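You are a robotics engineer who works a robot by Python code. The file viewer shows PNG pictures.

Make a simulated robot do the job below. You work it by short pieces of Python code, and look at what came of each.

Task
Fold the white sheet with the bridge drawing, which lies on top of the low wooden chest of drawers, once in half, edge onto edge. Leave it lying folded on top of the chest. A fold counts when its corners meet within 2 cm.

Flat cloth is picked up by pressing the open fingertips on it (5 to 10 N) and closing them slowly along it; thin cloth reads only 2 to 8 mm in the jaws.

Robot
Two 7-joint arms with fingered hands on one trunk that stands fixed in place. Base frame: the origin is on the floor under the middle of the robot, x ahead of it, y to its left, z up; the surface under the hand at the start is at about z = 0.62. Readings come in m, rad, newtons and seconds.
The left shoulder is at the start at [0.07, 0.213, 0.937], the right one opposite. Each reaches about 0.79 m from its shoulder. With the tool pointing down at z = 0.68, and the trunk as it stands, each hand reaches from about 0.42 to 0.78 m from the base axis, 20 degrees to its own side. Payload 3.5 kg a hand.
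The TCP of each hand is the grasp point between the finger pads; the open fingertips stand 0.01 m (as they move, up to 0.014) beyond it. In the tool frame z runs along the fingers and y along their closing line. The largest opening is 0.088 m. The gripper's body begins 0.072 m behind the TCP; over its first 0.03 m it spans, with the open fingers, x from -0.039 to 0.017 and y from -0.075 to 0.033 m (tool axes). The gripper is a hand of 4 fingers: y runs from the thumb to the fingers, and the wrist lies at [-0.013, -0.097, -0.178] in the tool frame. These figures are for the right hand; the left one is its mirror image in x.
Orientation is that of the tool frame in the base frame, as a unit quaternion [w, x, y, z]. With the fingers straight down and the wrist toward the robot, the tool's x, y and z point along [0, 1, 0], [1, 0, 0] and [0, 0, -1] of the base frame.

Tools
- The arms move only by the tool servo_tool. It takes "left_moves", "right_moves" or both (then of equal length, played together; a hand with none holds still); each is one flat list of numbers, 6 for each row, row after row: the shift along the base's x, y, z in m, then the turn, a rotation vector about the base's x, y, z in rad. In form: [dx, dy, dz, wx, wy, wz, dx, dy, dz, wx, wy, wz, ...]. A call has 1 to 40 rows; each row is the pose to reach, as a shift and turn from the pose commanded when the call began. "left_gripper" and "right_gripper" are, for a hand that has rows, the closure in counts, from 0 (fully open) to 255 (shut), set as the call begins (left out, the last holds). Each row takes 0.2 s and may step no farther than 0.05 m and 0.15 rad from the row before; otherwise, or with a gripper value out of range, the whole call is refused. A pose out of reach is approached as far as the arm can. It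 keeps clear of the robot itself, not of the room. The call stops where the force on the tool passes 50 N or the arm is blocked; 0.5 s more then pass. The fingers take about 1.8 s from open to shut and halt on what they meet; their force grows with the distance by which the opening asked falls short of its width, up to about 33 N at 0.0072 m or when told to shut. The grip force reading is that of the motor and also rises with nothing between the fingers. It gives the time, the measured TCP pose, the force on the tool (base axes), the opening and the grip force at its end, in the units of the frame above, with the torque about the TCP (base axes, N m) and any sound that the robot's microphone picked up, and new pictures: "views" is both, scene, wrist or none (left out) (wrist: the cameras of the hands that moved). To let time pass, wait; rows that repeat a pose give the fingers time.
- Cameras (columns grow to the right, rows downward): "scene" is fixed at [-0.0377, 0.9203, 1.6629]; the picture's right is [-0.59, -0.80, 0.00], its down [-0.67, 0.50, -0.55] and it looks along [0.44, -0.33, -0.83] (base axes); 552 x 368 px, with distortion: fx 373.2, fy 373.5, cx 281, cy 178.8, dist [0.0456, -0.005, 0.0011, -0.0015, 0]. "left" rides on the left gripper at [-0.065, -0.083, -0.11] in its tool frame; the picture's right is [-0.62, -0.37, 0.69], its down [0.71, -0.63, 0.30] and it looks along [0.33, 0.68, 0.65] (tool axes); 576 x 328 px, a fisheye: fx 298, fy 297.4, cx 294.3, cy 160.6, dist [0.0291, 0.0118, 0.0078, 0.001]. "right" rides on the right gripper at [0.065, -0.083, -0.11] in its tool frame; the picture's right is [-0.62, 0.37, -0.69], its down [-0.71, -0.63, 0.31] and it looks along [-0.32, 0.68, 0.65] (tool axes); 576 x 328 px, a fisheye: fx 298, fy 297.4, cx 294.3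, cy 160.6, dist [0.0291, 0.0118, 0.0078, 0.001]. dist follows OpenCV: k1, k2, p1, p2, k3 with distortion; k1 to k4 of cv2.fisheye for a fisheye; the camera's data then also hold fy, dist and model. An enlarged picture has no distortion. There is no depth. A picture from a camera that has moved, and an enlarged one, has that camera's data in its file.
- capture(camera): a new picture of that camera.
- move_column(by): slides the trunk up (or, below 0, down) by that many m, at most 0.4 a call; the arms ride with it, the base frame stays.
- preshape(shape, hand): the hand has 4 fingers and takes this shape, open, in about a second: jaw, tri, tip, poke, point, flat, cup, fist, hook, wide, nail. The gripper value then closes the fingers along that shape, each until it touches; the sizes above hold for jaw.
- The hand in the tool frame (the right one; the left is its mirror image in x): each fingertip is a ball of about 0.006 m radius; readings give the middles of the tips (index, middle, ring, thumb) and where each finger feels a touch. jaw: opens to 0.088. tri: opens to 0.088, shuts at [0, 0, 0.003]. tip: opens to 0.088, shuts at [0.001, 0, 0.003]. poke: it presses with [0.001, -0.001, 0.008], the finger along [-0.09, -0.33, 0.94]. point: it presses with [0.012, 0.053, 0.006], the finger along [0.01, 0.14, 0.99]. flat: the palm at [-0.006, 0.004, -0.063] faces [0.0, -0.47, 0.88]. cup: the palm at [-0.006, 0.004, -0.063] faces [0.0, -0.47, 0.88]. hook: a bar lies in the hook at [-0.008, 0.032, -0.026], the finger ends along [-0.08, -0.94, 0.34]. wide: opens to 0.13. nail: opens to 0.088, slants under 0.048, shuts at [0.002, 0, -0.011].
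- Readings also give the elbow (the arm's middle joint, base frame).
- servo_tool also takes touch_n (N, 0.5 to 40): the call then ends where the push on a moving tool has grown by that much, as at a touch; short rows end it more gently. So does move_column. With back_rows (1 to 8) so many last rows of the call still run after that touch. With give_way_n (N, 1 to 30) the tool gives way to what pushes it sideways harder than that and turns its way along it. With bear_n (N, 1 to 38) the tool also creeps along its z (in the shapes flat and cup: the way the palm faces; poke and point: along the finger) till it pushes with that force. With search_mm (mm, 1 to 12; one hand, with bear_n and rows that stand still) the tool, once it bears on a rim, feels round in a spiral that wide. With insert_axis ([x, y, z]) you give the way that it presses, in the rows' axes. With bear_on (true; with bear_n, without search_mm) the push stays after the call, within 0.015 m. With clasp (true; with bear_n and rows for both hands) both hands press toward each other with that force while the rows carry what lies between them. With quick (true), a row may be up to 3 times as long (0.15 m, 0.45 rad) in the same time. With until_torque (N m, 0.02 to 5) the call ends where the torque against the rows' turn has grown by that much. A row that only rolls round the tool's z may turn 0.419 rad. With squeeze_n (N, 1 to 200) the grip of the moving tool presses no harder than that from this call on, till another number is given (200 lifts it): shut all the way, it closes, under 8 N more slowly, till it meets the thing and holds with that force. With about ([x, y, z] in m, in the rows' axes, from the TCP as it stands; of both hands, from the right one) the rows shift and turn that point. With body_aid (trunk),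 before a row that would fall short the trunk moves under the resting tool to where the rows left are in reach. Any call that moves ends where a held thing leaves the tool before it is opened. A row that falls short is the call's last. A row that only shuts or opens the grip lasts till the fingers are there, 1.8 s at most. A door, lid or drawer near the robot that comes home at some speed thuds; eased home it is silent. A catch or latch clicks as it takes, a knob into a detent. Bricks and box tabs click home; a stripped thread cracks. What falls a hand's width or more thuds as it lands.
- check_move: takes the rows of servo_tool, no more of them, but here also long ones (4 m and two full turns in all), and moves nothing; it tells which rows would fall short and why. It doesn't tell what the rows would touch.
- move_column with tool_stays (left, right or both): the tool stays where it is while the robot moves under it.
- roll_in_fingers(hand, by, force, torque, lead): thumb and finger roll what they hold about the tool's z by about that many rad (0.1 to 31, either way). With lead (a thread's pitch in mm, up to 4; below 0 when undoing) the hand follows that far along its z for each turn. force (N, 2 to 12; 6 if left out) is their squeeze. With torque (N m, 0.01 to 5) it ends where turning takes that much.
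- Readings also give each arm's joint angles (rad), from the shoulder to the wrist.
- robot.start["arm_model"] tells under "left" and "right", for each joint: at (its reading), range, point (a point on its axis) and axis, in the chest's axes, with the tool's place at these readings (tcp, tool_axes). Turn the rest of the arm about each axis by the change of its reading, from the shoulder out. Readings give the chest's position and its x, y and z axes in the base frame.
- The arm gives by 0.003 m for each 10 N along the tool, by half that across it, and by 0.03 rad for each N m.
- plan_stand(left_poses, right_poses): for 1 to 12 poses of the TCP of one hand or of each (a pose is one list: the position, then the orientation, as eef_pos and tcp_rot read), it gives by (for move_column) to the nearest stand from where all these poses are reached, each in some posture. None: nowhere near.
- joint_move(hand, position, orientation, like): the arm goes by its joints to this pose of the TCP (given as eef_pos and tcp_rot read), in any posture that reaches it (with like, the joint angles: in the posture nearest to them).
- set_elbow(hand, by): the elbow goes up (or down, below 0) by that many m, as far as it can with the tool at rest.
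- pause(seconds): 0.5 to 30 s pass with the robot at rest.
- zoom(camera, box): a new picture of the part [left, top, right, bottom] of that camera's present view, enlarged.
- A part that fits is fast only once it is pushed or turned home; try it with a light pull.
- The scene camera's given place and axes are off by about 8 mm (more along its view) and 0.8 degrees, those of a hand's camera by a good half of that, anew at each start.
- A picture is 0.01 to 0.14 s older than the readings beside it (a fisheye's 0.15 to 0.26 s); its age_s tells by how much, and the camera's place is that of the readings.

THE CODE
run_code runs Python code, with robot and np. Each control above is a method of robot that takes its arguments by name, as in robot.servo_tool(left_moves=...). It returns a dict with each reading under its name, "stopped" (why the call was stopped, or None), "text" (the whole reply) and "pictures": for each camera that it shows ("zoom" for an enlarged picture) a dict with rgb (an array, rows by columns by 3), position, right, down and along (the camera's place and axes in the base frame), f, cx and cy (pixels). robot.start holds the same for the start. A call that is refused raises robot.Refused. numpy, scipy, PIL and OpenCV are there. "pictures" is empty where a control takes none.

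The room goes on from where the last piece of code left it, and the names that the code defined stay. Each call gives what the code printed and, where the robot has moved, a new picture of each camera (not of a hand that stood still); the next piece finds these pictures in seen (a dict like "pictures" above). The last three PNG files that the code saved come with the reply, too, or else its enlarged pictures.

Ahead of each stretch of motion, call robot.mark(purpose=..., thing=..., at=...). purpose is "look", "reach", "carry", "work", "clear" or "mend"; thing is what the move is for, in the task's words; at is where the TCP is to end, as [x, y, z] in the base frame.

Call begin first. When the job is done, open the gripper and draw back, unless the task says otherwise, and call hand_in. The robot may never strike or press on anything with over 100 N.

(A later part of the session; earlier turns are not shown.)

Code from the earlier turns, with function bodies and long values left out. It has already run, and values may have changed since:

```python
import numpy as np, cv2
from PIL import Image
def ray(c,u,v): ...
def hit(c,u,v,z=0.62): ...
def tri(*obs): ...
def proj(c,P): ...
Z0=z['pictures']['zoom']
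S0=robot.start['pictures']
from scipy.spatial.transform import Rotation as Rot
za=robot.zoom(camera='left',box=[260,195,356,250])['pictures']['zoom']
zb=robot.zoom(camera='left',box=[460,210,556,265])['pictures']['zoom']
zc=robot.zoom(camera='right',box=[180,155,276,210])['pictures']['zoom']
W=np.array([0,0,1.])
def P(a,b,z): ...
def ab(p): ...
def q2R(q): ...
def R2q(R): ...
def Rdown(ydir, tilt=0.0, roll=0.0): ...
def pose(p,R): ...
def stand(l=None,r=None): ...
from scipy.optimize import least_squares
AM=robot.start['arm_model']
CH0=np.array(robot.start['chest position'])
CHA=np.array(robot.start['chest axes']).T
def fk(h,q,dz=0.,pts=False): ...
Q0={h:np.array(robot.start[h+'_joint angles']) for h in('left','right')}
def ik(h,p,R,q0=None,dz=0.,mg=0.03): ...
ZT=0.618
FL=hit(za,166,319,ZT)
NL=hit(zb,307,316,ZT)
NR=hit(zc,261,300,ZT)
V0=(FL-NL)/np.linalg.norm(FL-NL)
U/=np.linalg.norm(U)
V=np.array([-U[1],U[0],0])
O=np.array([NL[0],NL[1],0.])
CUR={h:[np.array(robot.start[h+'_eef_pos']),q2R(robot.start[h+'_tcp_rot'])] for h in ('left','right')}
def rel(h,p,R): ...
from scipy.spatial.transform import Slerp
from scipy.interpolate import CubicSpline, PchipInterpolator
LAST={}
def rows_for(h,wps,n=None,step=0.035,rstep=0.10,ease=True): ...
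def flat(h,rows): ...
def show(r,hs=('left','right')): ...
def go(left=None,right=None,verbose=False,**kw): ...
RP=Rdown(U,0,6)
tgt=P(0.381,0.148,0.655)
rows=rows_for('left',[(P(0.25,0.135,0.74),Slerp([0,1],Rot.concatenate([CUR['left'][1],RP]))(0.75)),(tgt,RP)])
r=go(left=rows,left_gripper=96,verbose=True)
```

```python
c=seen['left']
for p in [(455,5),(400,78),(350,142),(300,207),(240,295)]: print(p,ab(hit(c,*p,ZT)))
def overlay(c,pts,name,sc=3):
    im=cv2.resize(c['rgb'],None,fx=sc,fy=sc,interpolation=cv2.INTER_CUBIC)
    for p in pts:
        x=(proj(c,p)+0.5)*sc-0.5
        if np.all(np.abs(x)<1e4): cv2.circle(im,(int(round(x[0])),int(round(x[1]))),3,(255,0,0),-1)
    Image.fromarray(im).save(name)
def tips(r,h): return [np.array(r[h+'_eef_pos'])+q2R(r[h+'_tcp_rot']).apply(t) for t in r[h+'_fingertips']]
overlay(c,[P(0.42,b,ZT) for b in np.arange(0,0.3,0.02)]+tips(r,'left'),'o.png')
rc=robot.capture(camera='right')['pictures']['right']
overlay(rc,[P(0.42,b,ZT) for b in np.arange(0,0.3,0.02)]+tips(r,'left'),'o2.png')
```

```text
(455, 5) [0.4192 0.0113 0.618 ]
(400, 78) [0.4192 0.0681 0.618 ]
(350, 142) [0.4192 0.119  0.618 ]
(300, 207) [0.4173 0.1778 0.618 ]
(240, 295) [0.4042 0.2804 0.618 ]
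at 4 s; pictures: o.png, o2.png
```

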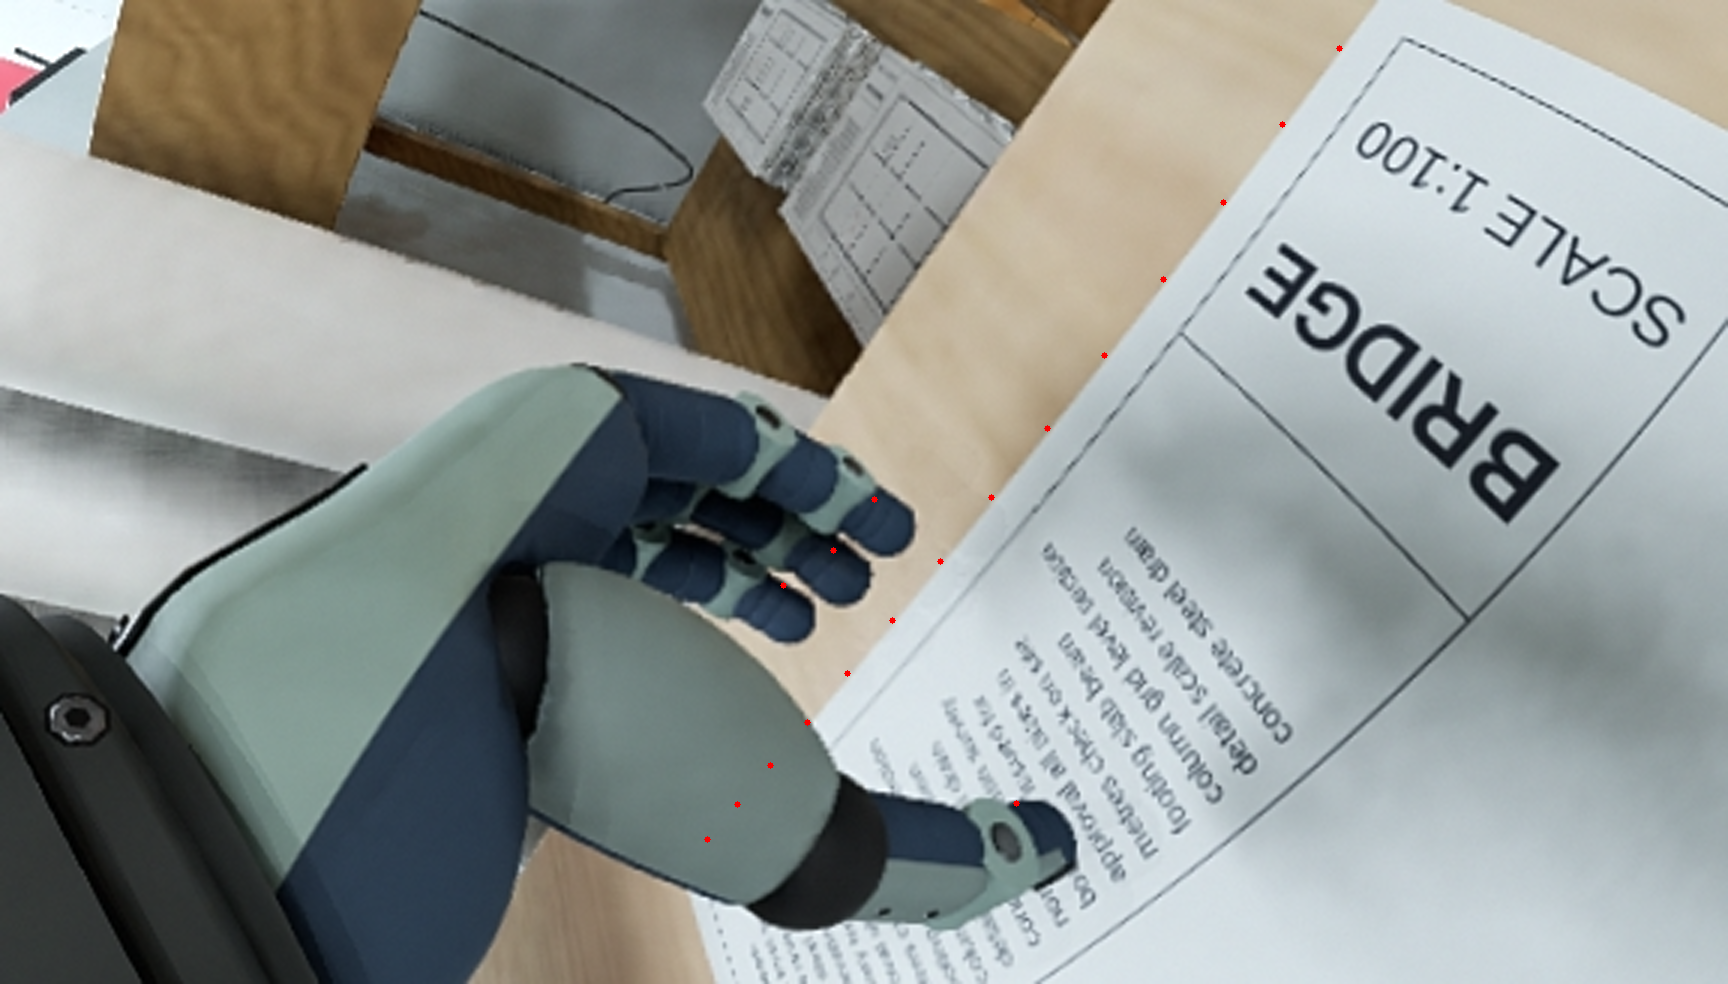

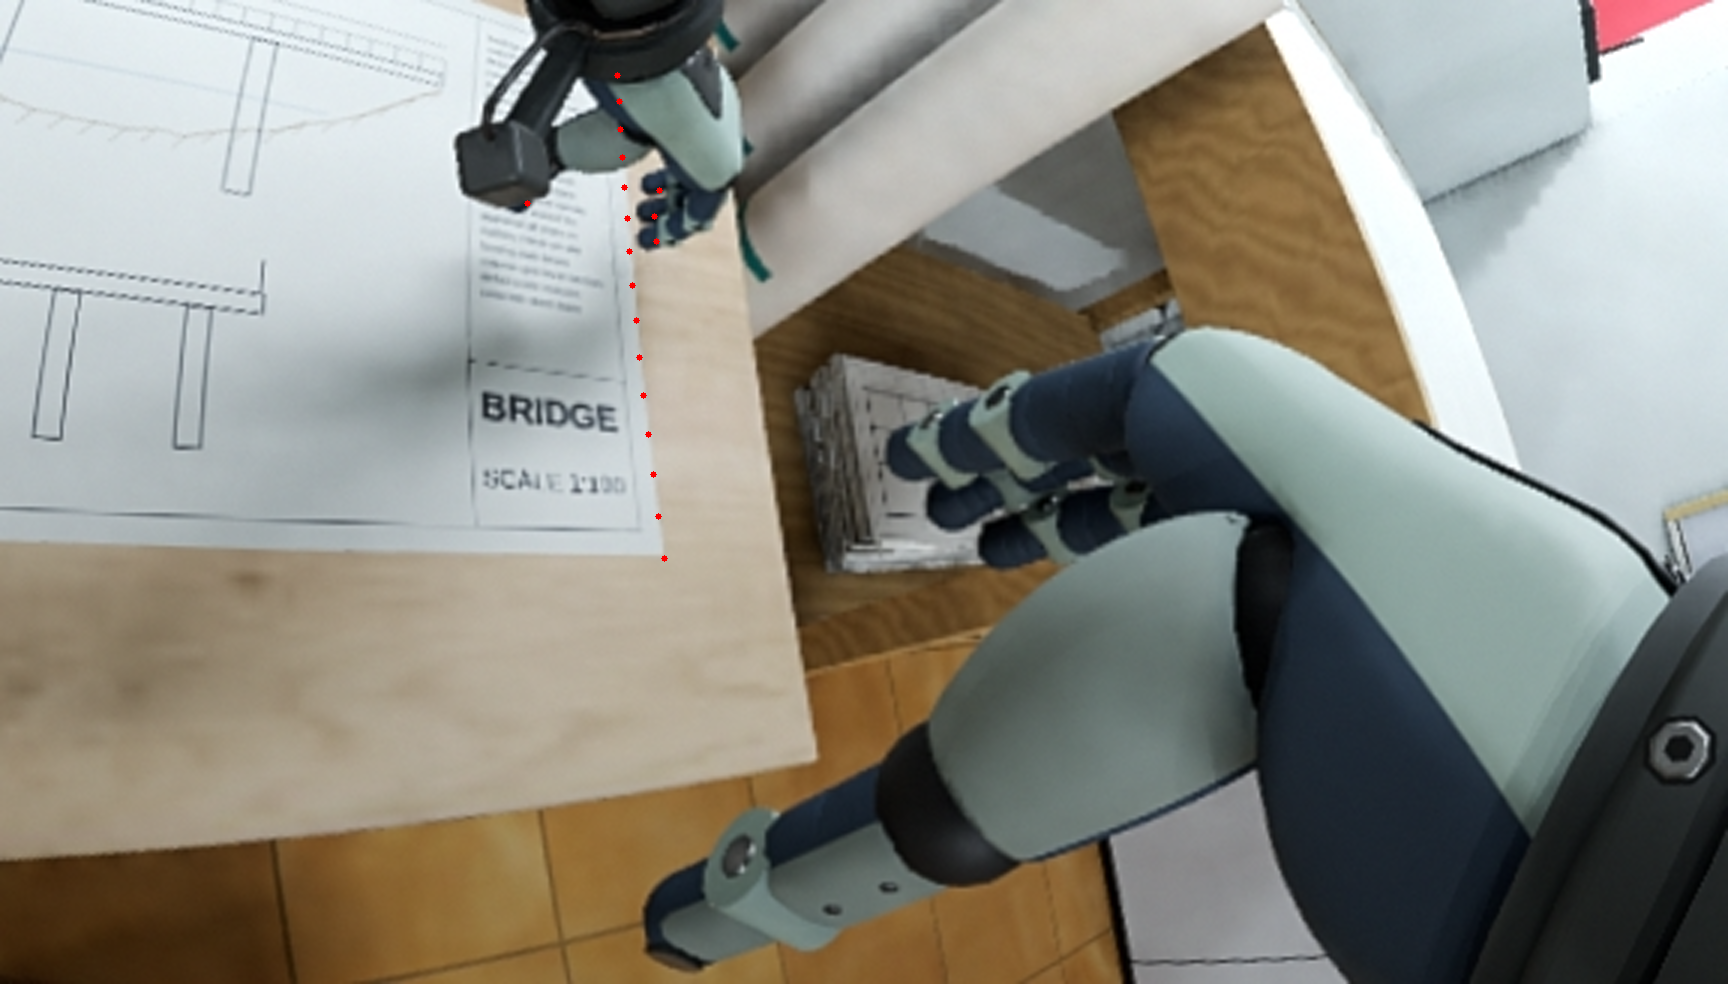

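```python
rows=[(P(0.381,0.148,zz),RP) for zz in (0.648,0.641,0.635,0.631,0.628,0.625,0.622,0.619)]
r=go(left=rows,touch_n=3,verbose=True)
print([ab(t) for t in tips(r,'left')])
```

```text
time: 5.8
left_eef_pos: [0.7036, 0.19, 0.6306]
left_tcp_rot: [-0.021, 0.919, 0.391, 0.048]
left_ft_force: [-0.4, 0.3, 0.3]
left_wrist_torque: [-0.02, 0.01, 0.01]
left_width: 0.0545
left_grasp_force: 0.0
left_shape: jaw
left_fingertips: [[-0.0045, 0.0334, 0.003], [0.0094, 0.0329, 0.0034], [0.0221, 0.0339, 0.0001], [-0.0003, -0.0341, 0.0027]]
left_touch: [[-0.0086, 0.0357, 0.0093], -, -, -]
left_joint angles: [1.609, 0.105, -0.157, 0.52, -0.621, -0.447, -0.41]
left_elbow: [0.3619, 0.2504, 0.9209]
right_eef_pos: [0.496, 0.0805, 0.8449]
right_tcp_rot: [-0.001, 0.707, 0.707, -0.002]
right_ft_force: [0.7, -0.1, 1.1]
right_wrist_torque: [-0.02, 0.02, -0.01]
right_width: 0.0877
right_grasp_force: 0.0
right_shape: jaw
right_fingertips: [[0.0048, 0.049, 0.0017], [-0.0092, 0.0503, 0.0032], [-0.0237, 0.0501, 0.0004], [-0.0004, -0.0499, 0.0015]]
right_joint angles: [2.391, -0.168, 1.129, 1.55, 1.105, -0.178, 0.152]
right_elbow: [0.2736, -0.1401, 1.1402]
left joints allow a turn about the tool's z of: [0.0, -0.175]
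trunk travel left (down, up): [-0.501, 0.339]
chest position: [0.0028, 0.0008, 0.9376]
chest axes: [[1.0, 0.0, -0.0037], [0.0, 1.0, -0.0011], [0.0037, 0.0011, 1.0]]
stopped in row 6 (left hand): the force on the tool changed by as much as was asked; the commanded pose now lies on the row's line, as far along as the tool got
[array([0.4142, 0.1465, 0.6271]), array([0.4137, 0.1604, 0.6282]), array([0.4147, 0.1727, 0.6328]), array([0.3467, 0.1505, 0.6279])]
at 6 s; pictures: scene, left
```

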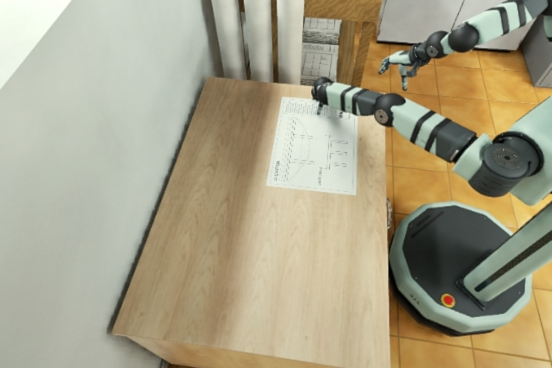

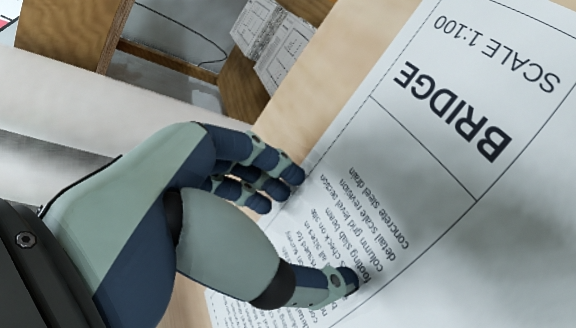

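```python
def hold(h,n): return [(CUR[h][0].copy(),CUR[h][1])]*n
def touch(r,h='left'):
    print([l for l in r['text'].split('\n') if l.startswith(h+'_touch') or l.startswith(h+'_fingertips') or 'sound' in l or 'heard' in l])
robot.mark(purpose='reach',thing='right edge of the white sheet with the bridge drawing',at=[float(x) for x in P(0.381,0.148,0.628)])
r=go(left=hold('left',4),bear_n=7);touch(r)
r=go(left=hold('left',4),bear_n=7,left_gripper=150,squeeze_n=7);touch(r)
robot.zoom(camera='left',box=[220,110,420,328]);robot.zoom(camera='right',box=[130,0,260,130])
```

```text
t 6.8 stopped: None
left ab [0.3811 0.1507 0.6303] F [-1.3, 0.4, 6.4] w 0.0547 g 0.0 q [1.599, 0.108, -0.148, 0.504, -0.621, -0.449, -0.415]
['left_fingertips: [[-0.0045, 0.0334, 0.003], [0.0094, 0.0329, 0.0034], [0.0221, 0.0339, 0.0001], [-0.0003, -0.0341, 0.0027]]', 'left_touch: [[-0.0081, 0.0351, 0.0101], -, -, [-0.0028, -0.0384, 0.0098]]']
t 8.1 stopped: None
left ab [0.3839 0.1512 0.6301] F [-1.1, -0.4, 7.6] w 0.0469 g 0.1 q [1.59, 0.11, -0.14, 0.487, -0.618, -0.463, -0.415]
['left_fingertips: [[-0.0058, 0.0314, 0.0031], [0.0086, 0.0237, 0.0024], [0.0228, 0.0252, -0.0001], [-0.0001, -0.0318, 0.003]]', 'left_touch: [[-0.0079, 0.035, 0.009], -, -, -]']
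at 8 s; pictures: scene, left, 045_zoom.png, 046_zoom.png
```

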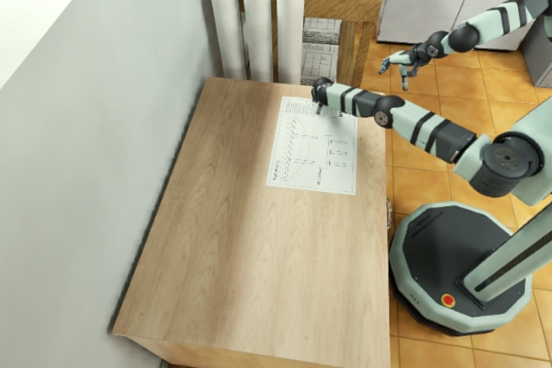

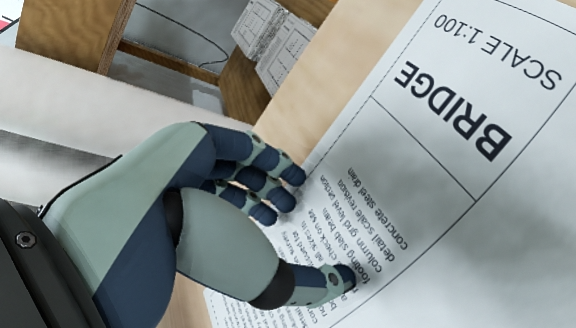

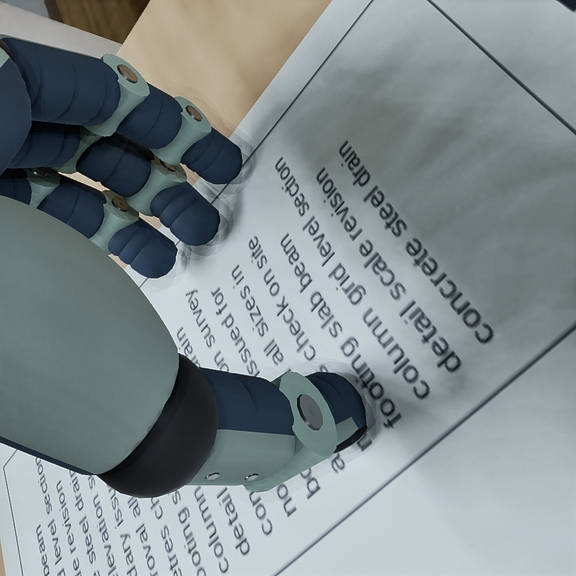

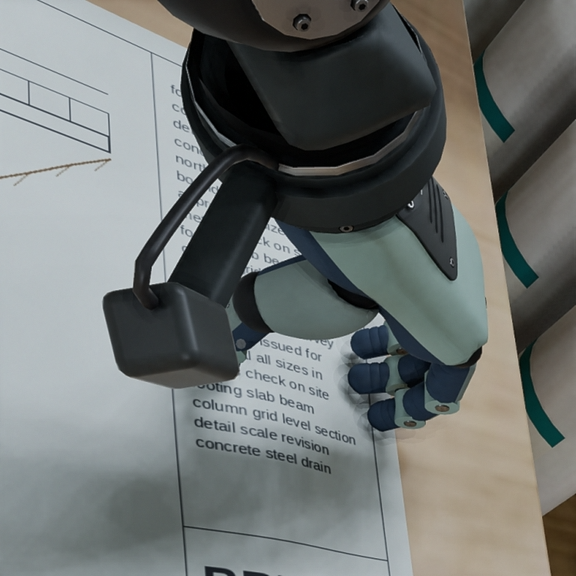

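```python
RP=Rdown(U,1.2,4)
p=CUR['left'][0].copy()
r=go(left=[(p,RP)]*5,bear_n=7,left_gripper=185,squeeze_n=200);touch(r)
print([ab(t) for t in tips(r,'left')])
robot.zoom(camera='left',box=[220,110,420,328]);robot.zoom(camera='right',box=[110,0,280,200])
```

```text
t 9.7 stopped: None
left ab [0.3816 0.1509 0.6307] F [-1.4, 1.9, 9.0] w 0.0214 g 0.1 q [1.541, 0.143, -0.061, 0.396, -0.623, -0.532, -0.424]
['left_fingertips: [[-0.0054, 0.0159, 0.0028], [0.0088, 0.0174, 0.0029], [0.0238, 0.0178, -0.0006], [-0.0003, -0.0173, 0.0018]]', 'left_touch: [[-0.0078, 0.0168, 0.0101], -, -, [-0.0033, -0.0191, 0.01]]']
[array([0.3976, 0.1458, 0.6279]), array([0.399 , 0.16  , 0.6288]), array([0.3993, 0.1747, 0.6334]), array([0.3644, 0.1507, 0.6285])]
at 10 s; pictures: scene, left, 049_zoom.png, 050_zoom.png
```

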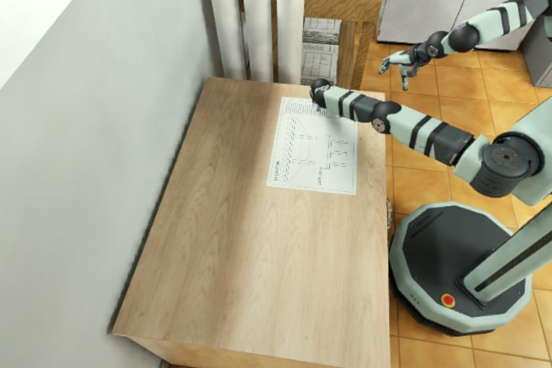

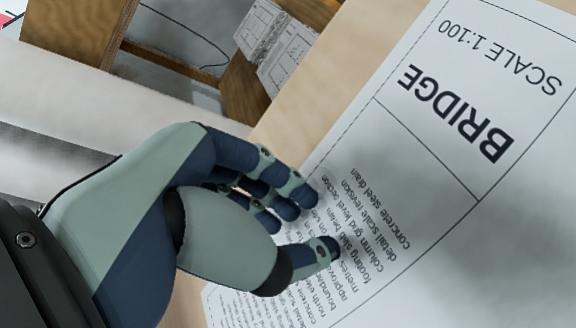

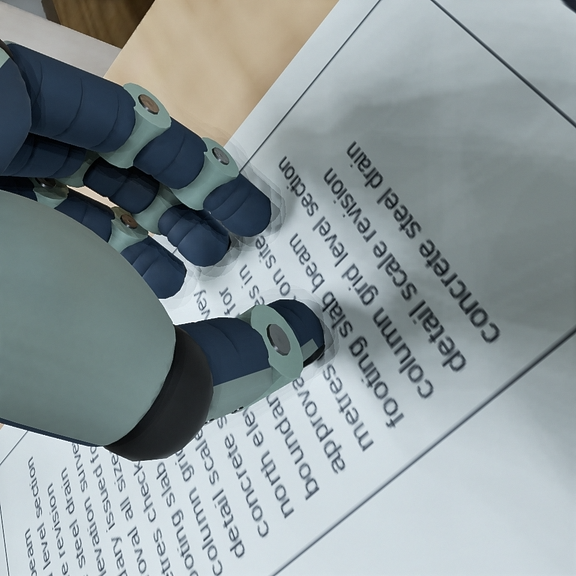

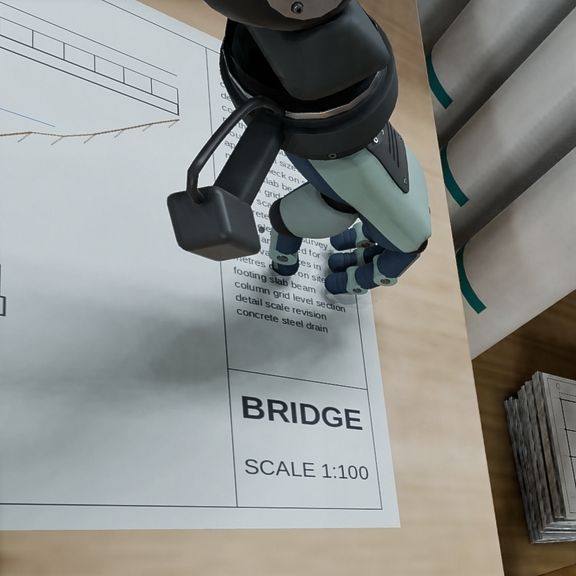

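```python
r=go(left=hold('left',6),bear_n=7,left_gripper=255);touch(r)
print([ab(t) for t in tips(r,'left')])
robot.zoom(camera='left',box=[220,110,420,328]);robot.zoom(camera='right',box=[110,0,280,200])
```

```text
t 11.4 stopped: None
left ab [0.3815 0.1503 0.6296] F [-1.2, 1.3, 5.2] w 0.0001 g 33.4 q [1.55, 0.14, -0.077, 0.412, -0.628, -0.525, -0.415]
['left_fingertips: [[-0.005, 0.0005, 0.0024], [0.0092, -0.0002, 0.0042], [0.0229, -0.0001, 0.0009], [0.0018, -0.0023, 0.0028]]']
[array([0.3821, 0.1455, 0.6269]), array([0.3814, 0.1598, 0.6261]), array([0.3814, 0.1732, 0.6303]), array([0.3793, 0.1523, 0.6269])]
at 12 s; pictures: scene, left, 053_zoom.png, 054_zoom.png
```

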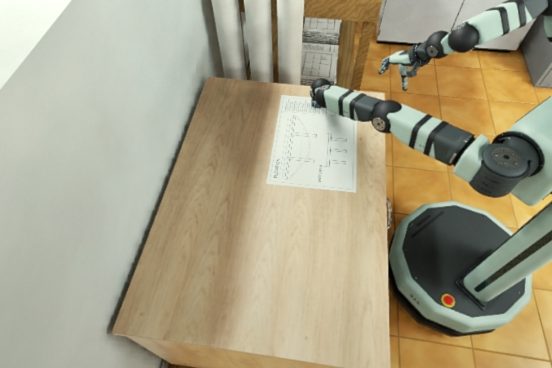

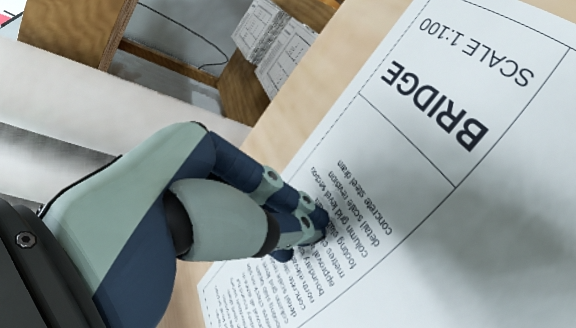

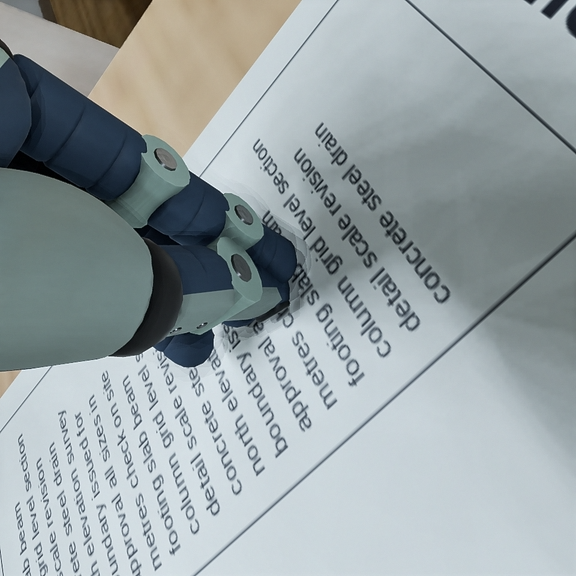

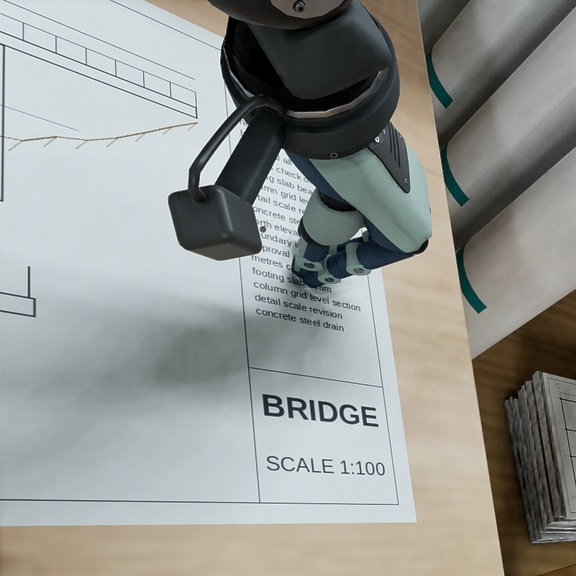

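```python
rc=robot.capture(camera='right')['pictures']['right']
print('front edge',[ab(hit(S0['right'],u/3,v/3,0.617)) for u,v in [(817,761),(540,810),(275,842),(5,861)]])
print('right edge',[ab(hit(S0['right'],u/3,v/3,0.617)) for u,v in [(800,640),(755,340),(720,90)]])
print('scene front',[ab(hit(S0['scene'],u/3,v/3,0.617)) for u,v in [(1155,281),(1160,580),(1166,800),(1171,1095)]], ab(hit(S0['scene'],1068/3,585/3,0.618)))
print('handle',[ab(hit(S0['scene'],u/3,v/3,0.52)) for u,v in [(1165,597),(1176,640),(1167,685)]])
qn=np.array(LAST['left_joint angles'])
for dz in (0,0.1,0.2):
  for a in (0.05,0.12,0.2,0.28):
    out=[]
    for t,ro in ((30,0),(45,0),(60,0),(45,20),(45,-20)):
        q,e,er=ik('left',P(a,-0.115,0.62),Rdown(V,t,ro),q0=Q0['left'],dz=dz)
        out.append(f'{t},{ro}:{e*1000:.0f}/{np.degrees(er):.0f}')
    print(dz,a,out)
for a in (0.05,0.12,0.2,0.28):
    for t in (30,45,60):
        print(a,t,stand([pose(P(a,-0.115,0.62),Rdown(V,t))]),stand([pose(P(a,-0.115,0.62),Rdown(V,t)),pose(P(a,0.16,0.64),Rdown(V,-35))]))
```

```text
front edge [array([ 0.4895, -0.1028,  0.617 ]), array([ 0.3446, -0.1009,  0.617 ]), array([ 0.242 , -0.0992,  0.617 ]), array([ 0.1522, -0.0974,  0.617 ])]
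right edge [array([ 0.4928, -0.0423,  0.617 ]), array([0.4962, 0.1217, 0.617 ]), array([0.4972, 0.3   , 0.617 ])]
scene front [array([ 0.4821, -0.1024,  0.617 ]), array([ 0.0178, -0.0987,  0.617 ]), array([-0.2326, -0.0979,  0.617 ]), array([-0.4885, -0.0935,  0.617 ])] [-0.0026  0.0004  0.618 ]
handle [array([ 0.0577, -0.1279,  0.52  ]), array([ 0.0014, -0.1388,  0.52  ]), array([-0.0577, -0.127 ,  0.52  ])]
0 0.05 ['30,0:55/14', '45,0:65/25', '60,0:79/36', '45,20:66/26', '45,-20:64/24']
0 0.12 ['30,0:25/15', '45,0:55/26', '60,0:74/35', '45,20:59/28', '45,-20:53/25']
0 0.2 ['30,0:24/14', '45,0:53/24', '60,0:72/32', '45,20:58/26', '45,-20:50/23']
0 0.28 ['30,0:25/15', '45,0:51/19', '60,0:72/24', '45,20:46/28', '45,-20:47/19']
0.1 0.05 ['30,0:27/12', '45,0:49/22', '60,0:73/32', '45,20:52/23', '45,-20:49/22']
0.1 0.12 ['30,0:26/12', '45,0:48/21', '60,0:73/29', '45,20:52/22', '45,-20:47/20']
0.1 0.2 ['30,0:24/9', '45,0:46/16', '60,0:66/2', '45,20:51/17', '45,-20:43/16']
0.1 0.28 ['30,0:15/4', '45,0:39/6', '60,0:34/1', '45,20:30/1', '45,-20:35/7']
0.2 0.05 ['30,0:11/4', '45,0:40/12', '60,0:27/1', '45,20:43/12', '45,-20:39/11']
0.2 0.12 ['30,0:7/2', '45,0:35/7', '60,0:6/0', '45,20:39/6', '45,-20:33/7']
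0.2 0.2 ['30,0:0/0', '45,0:14/1', '60,0:0/0', '45,20:12/0', '45,-20:13/1']
0.2 0.28 ['30,0:0/0', '45,0:0/0', '60,0:17/5', '45,20:2/1', '45,-20:0/0']
0.05 30 by: 0.3 by: None
0.05 45 by: None by: None
0.05 60 by: None by: None
0.12 30 by: 0.3 by: None
0.12 45 by: None by: None
0.12 60 by: None by: None
0.2 30 by: 0.2 by: None
0.2 45 by: None by: None
0.2 60 by: None by: None
0.28 30 by: 0.2 by: None
0.28 45 by: None by: None
0.28 60 by: None by: None
at 12 s; pictures: scene
```

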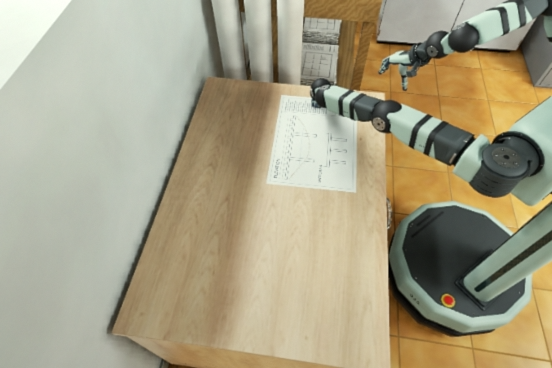

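```python
def Rg(ydir,t,phi):
    # down pose with tool y along ydir, first leaned by phi about y, then tilted by t about the horizontal axis across ydir
    y=np.array(ydir,float);y/=np.linalg.norm(y);x=np.cross(y,-W)
    return Rot.from_rotvec(-x*np.radians(t))*Rot.from_rotvec(y*np.radians(phi))*Rot.from_matrix(np.c_[x,y,-W])
print(ab(O+Rg(V,45,-45).as_matrix()[:,2]))
def st(h,ps):
    s=stand(ps,None) if h=='left' else stand(None,ps)
    return s.replace('by: ','')
for a in (0.12,0.2,0.28,0.34):
    for phi in (-30,-45,-60):
        print('L thumb below',a,phi,[st('left',[pose(P(a,-0.115,0.62),Rg(V,t,phi))]) for t in (35,50,70)],'end',[st('left',[pose(P(a,0.16,0.65),Rg(V,t,phi))]) for t in (0,-20,-40)])
for a in (0.12,0.2,0.28,0.34):
    for phi in (-30,0,30):
        print('R thumb below',a,phi,[st('right',[pose(P(a,-0.115,0.62),Rg(V,t,phi))]) for t in (35,50,70)],'end',[st('right',[pose(P(a,0.12,0.65),Rg(V,t,phi))]) for t in (20,0,-20)])
```

```text
[ 0.7071  0.5    -0.5   ]
L thumb below 0.12 -30 ['None', 'None', 'None'] end ['0.0', '0.0', '-0.1']
L thumb below 0.12 -45 ['None', 'None', '-0.1'] end ['0.0', '0.0', '0.0']
L thumb below 0.12 -60 ['0.0', '0.0', '0.0'] end ['0.0', '0.0', '0.0']
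L thumb below 0.2 -30 ['0.2', 'None', 'None'] end ['0.0', '0.0', '-0.1']
L thumb below 0.2 -45 ['0.2', '0.2', 'None'] end ['0.0', '0.0', '-0.1']
L thumb below 0.2 -60 ['0.0', '0.0', '0.0'] end ['0.0', '0.0', '0.0']
L thumb below 0.28 -30 ['0.1', 'None', 'None'] end ['0.0', '-0.1', '-0.1']
L thumb below 0.28 -45 ['0.0', 'None', 'None'] end ['0.0', '0.0', '-0.1']
L thumb below 0.28 -60 ['0.0', '0.0', '0.0'] end ['0.0', '0.0', '-0.1']
L thumb below 0.34 -30 ['0.0', '0.1', 'None'] end ['-0.1', '-0.1', '-0.1']
L thumb below 0.34 -45 ['0.0', '0.1', 'None'] end ['-0.1', '-0.1', '-0.1']
L thumb below 0.34 -60 ['0.0', '0.0', '0.0'] end ['-0.1', '-0.1', '-0.1']
R thumb below 0.12 -30 ['0.0', 'None', '-0.5'] end ['None', 'None', 'None']
R thumb below 0.12 0 ['0.0', '0.0', '0.0'] end ['None', 'None', 'None']
R thumb below 0.12 30 ['0.0', '0.0', '0.0'] end ['None', 'None', 'None']
R thumb below 0.2 -30 ['0.0', '0.0', '0.0'] end ['None', 'None', 'None']
R thumb below 0.2 0 ['0.0', '0.0', '0.0'] end ['None', 'None', 'None']
R thumb below 0.2 30 ['0.0', '0.0', '0.0'] end ['None', 'None', 'None']
R thumb below 0.28 -30 ['0.0', '0.0', '-0.1'] end ['None', 'None', 'None']
R thumb below 0.28 0 ['0.0', '0.0', '0.0'] end ['-0.2', 'None', 'None']
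R thumb below 0.28 30 ['0.0', '0.0', '-0.1'] end ['None', 'None', 'None']
R thumb below 0.34 -30 ['0.0', '0.0', '-0.1'] end ['None', 'None', 'None']
R thumb below 0.34 0 ['0.0', '0.0', '0.0'] end ['None', 'None', 'None']
R thumb below 0.34 30 ['0.0', '0.0', '-0.1'] end ['None', 'None', 'None']
at 12 s; pictures: scene
```

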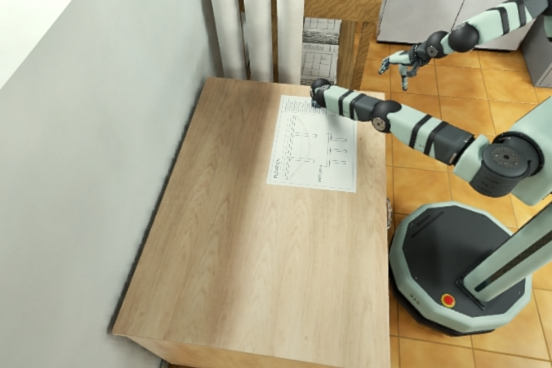

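```python
robot.mark(purpose='mend',thing='right edge of the white sheet with the bridge drawing',at=[float(x) for x in P(0.37,0.15,0.628)])
RP=Rdown(U,0.8,3)
p0=CUR['left'][0].copy()
r=go(left=[(p0+[0,0,0.004],RP),(p0+[0,0,0.008],RP)])
r=go(left=[(P(a,0.15,0.638),RP) for a in (0.380,0.377,0.374,0.372,0.371,0.37,0.37)]+[(P(0.37,0.15,0.635),RP)],left_gripper=0)
r=go(left=[(P(0.37,0.15,zz),RP) for zz in (0.632,0.629,0.626,0.623)],touch_n=2);touch(r)
r=go(left=hold('left',5),bear_n=9);touch(r);print(r['left_wrist_torque'])
print([ab(t) for t in tips(r,'left')])
robot.zoom(camera='left',box=[220,110,420,328])
```

```text
t 12.7 stopped: None
left ab [0.3825 0.1508 0.6346] F [0.9, 0.9, -0.4] w 0.0001 g 33.2 q [1.536, 0.152, -0.024, 0.365, -0.621, -0.59, -0.424]
t 15.6 stopped: None
left ab [0.3686 0.1486 0.6326] F [-0.1, -0.5, 0.1] w 0.0869 g 0.1 q [1.635, 0.133, -0.173, 0.572, -0.691, -0.429, -0.387]
t 16.8 stopped: stopped in row 3 (left hand): the force on the tool changed by as much as was asked; the commanded pose now lies on the row's line, as far along as the tool got
left ab [0.3685 0.1475 0.6282] F [0.1, 0.1, 0.0] w 0.088 g 0.1 q [1.621, 0.134, -0.166, 0.559, -0.688, -0.431, -0.389]
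['left_fingertips: [[-0.0051, 0.0503, 0.0023], [0.0092, 0.0497, 0.003], [0.0234, 0.0501, 0.0003], [-0.0006, -0.0504, 0.0005]]']
t 18.2 stopped: None
left ab [0.371  0.1483 0.6282] F [-2.3, -0.2, 9.1] w 0.0846 g 0.1 q [1.606, 0.138, -0.155, 0.536, -0.682, -0.435, -0.393]
['left_fingertips: [[-0.0051, 0.0503, 0.0023], [0.0088, 0.0486, 0.0038], [0.0234, 0.0501, 0.0003], [0.0008, -0.0511, 0.0014]]']
[0.03, -0.07, 0.01]
[array([0.4214, 0.1434, 0.6266]), array([0.4197, 0.1574, 0.6258]), array([0.4211, 0.1718, 0.6301]), array([0.32  , 0.1491, 0.6259])]
at 18 s; pictures: scene, left, 231_zoom.png
```

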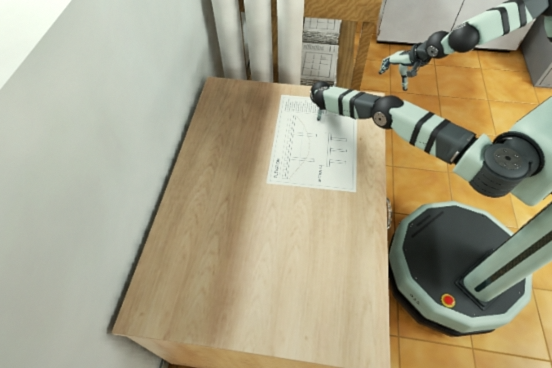

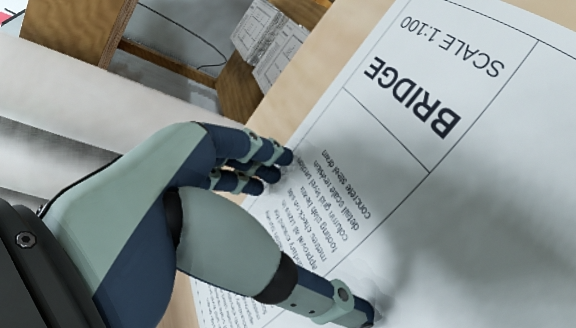

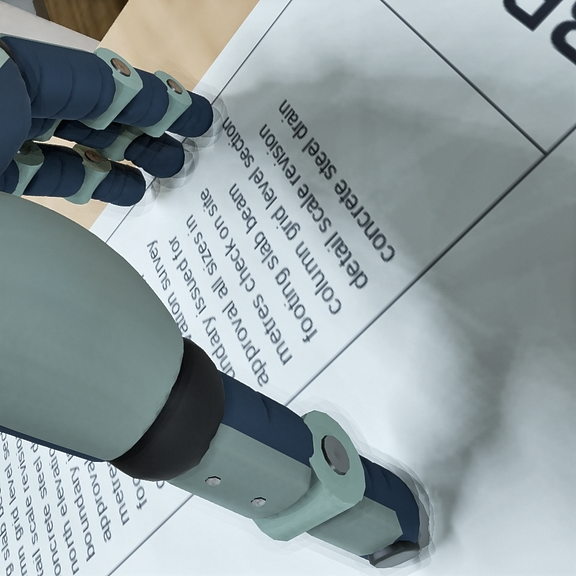

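```python
r=go(left=hold('left',5),bear_n=9,left_gripper=70);touch(r);print(r['left_wrist_torque'])
print([ab(t) for t in tips(r,'left')])
robot.zoom(camera='left',box=[220,110,420,328]);robot.zoom(camera='right',box=[60,0,280,200])
```

```text
t 20.2 stopped: stopped in row 5 (left hand): the held thing left the tool; the commanded pose is now the measured one
left ab [0.3702 0.1476 0.629 ] F [0.2, 0.1, 4.0] w 0.0642 g 0.1 q [1.611, 0.136, -0.154, 0.534, -0.684, -0.442, -0.391]
['left_fingertips: [[-0.0052, 0.0429, 0.0034], [0.009, 0.0327, 0.0029], [0.0232, 0.0341, 0.0017], [0.0012, -0.042, 0.0025]]']
[-0.02, -0.04, -0.02]
[array([0.4132, 0.1426, 0.6261]), array([0.403 , 0.1568, 0.6272]), array([0.4043, 0.1709, 0.6292]), array([0.3283, 0.1488, 0.6258])]
at 21 s; pictures: scene, left, 234_zoom.png, 235_zoom.png
```

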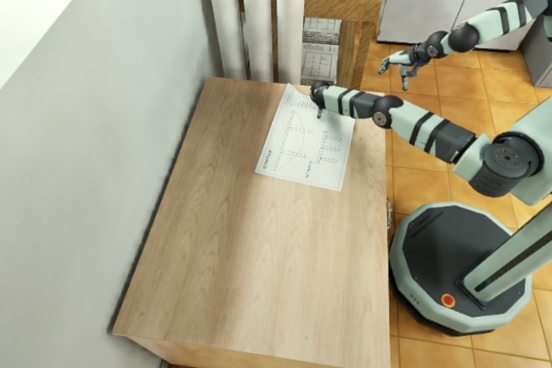

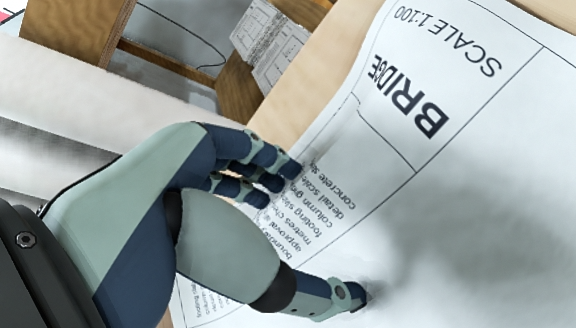

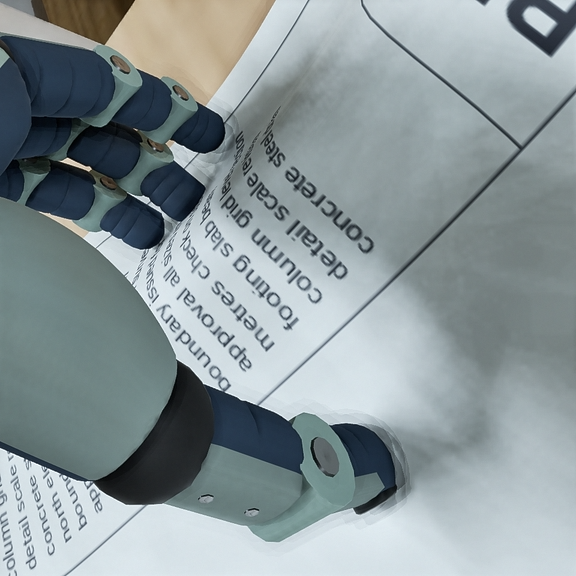

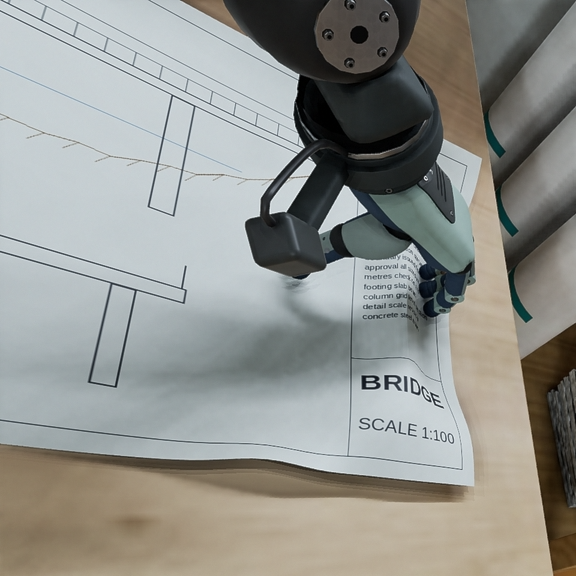

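```python
zs=robot.zoom(camera='scene',box=[240,70,380,210])['pictures']['zoom']
Image.fromarray(cv2.resize(zs['rgb'],None,fx=2,fy=2,interpolation=cv2.INTER_CUBIC)).save('a.png')
lc=robot.capture(camera='left')['pictures']['left'];rc=robot.capture(camera='right')['pictures']['right']
overlay(lc,[],'b.png');overlay(rc,[],'c.png')
```

```text
at 22 s; pictures: a.png, b.png, c.png
```

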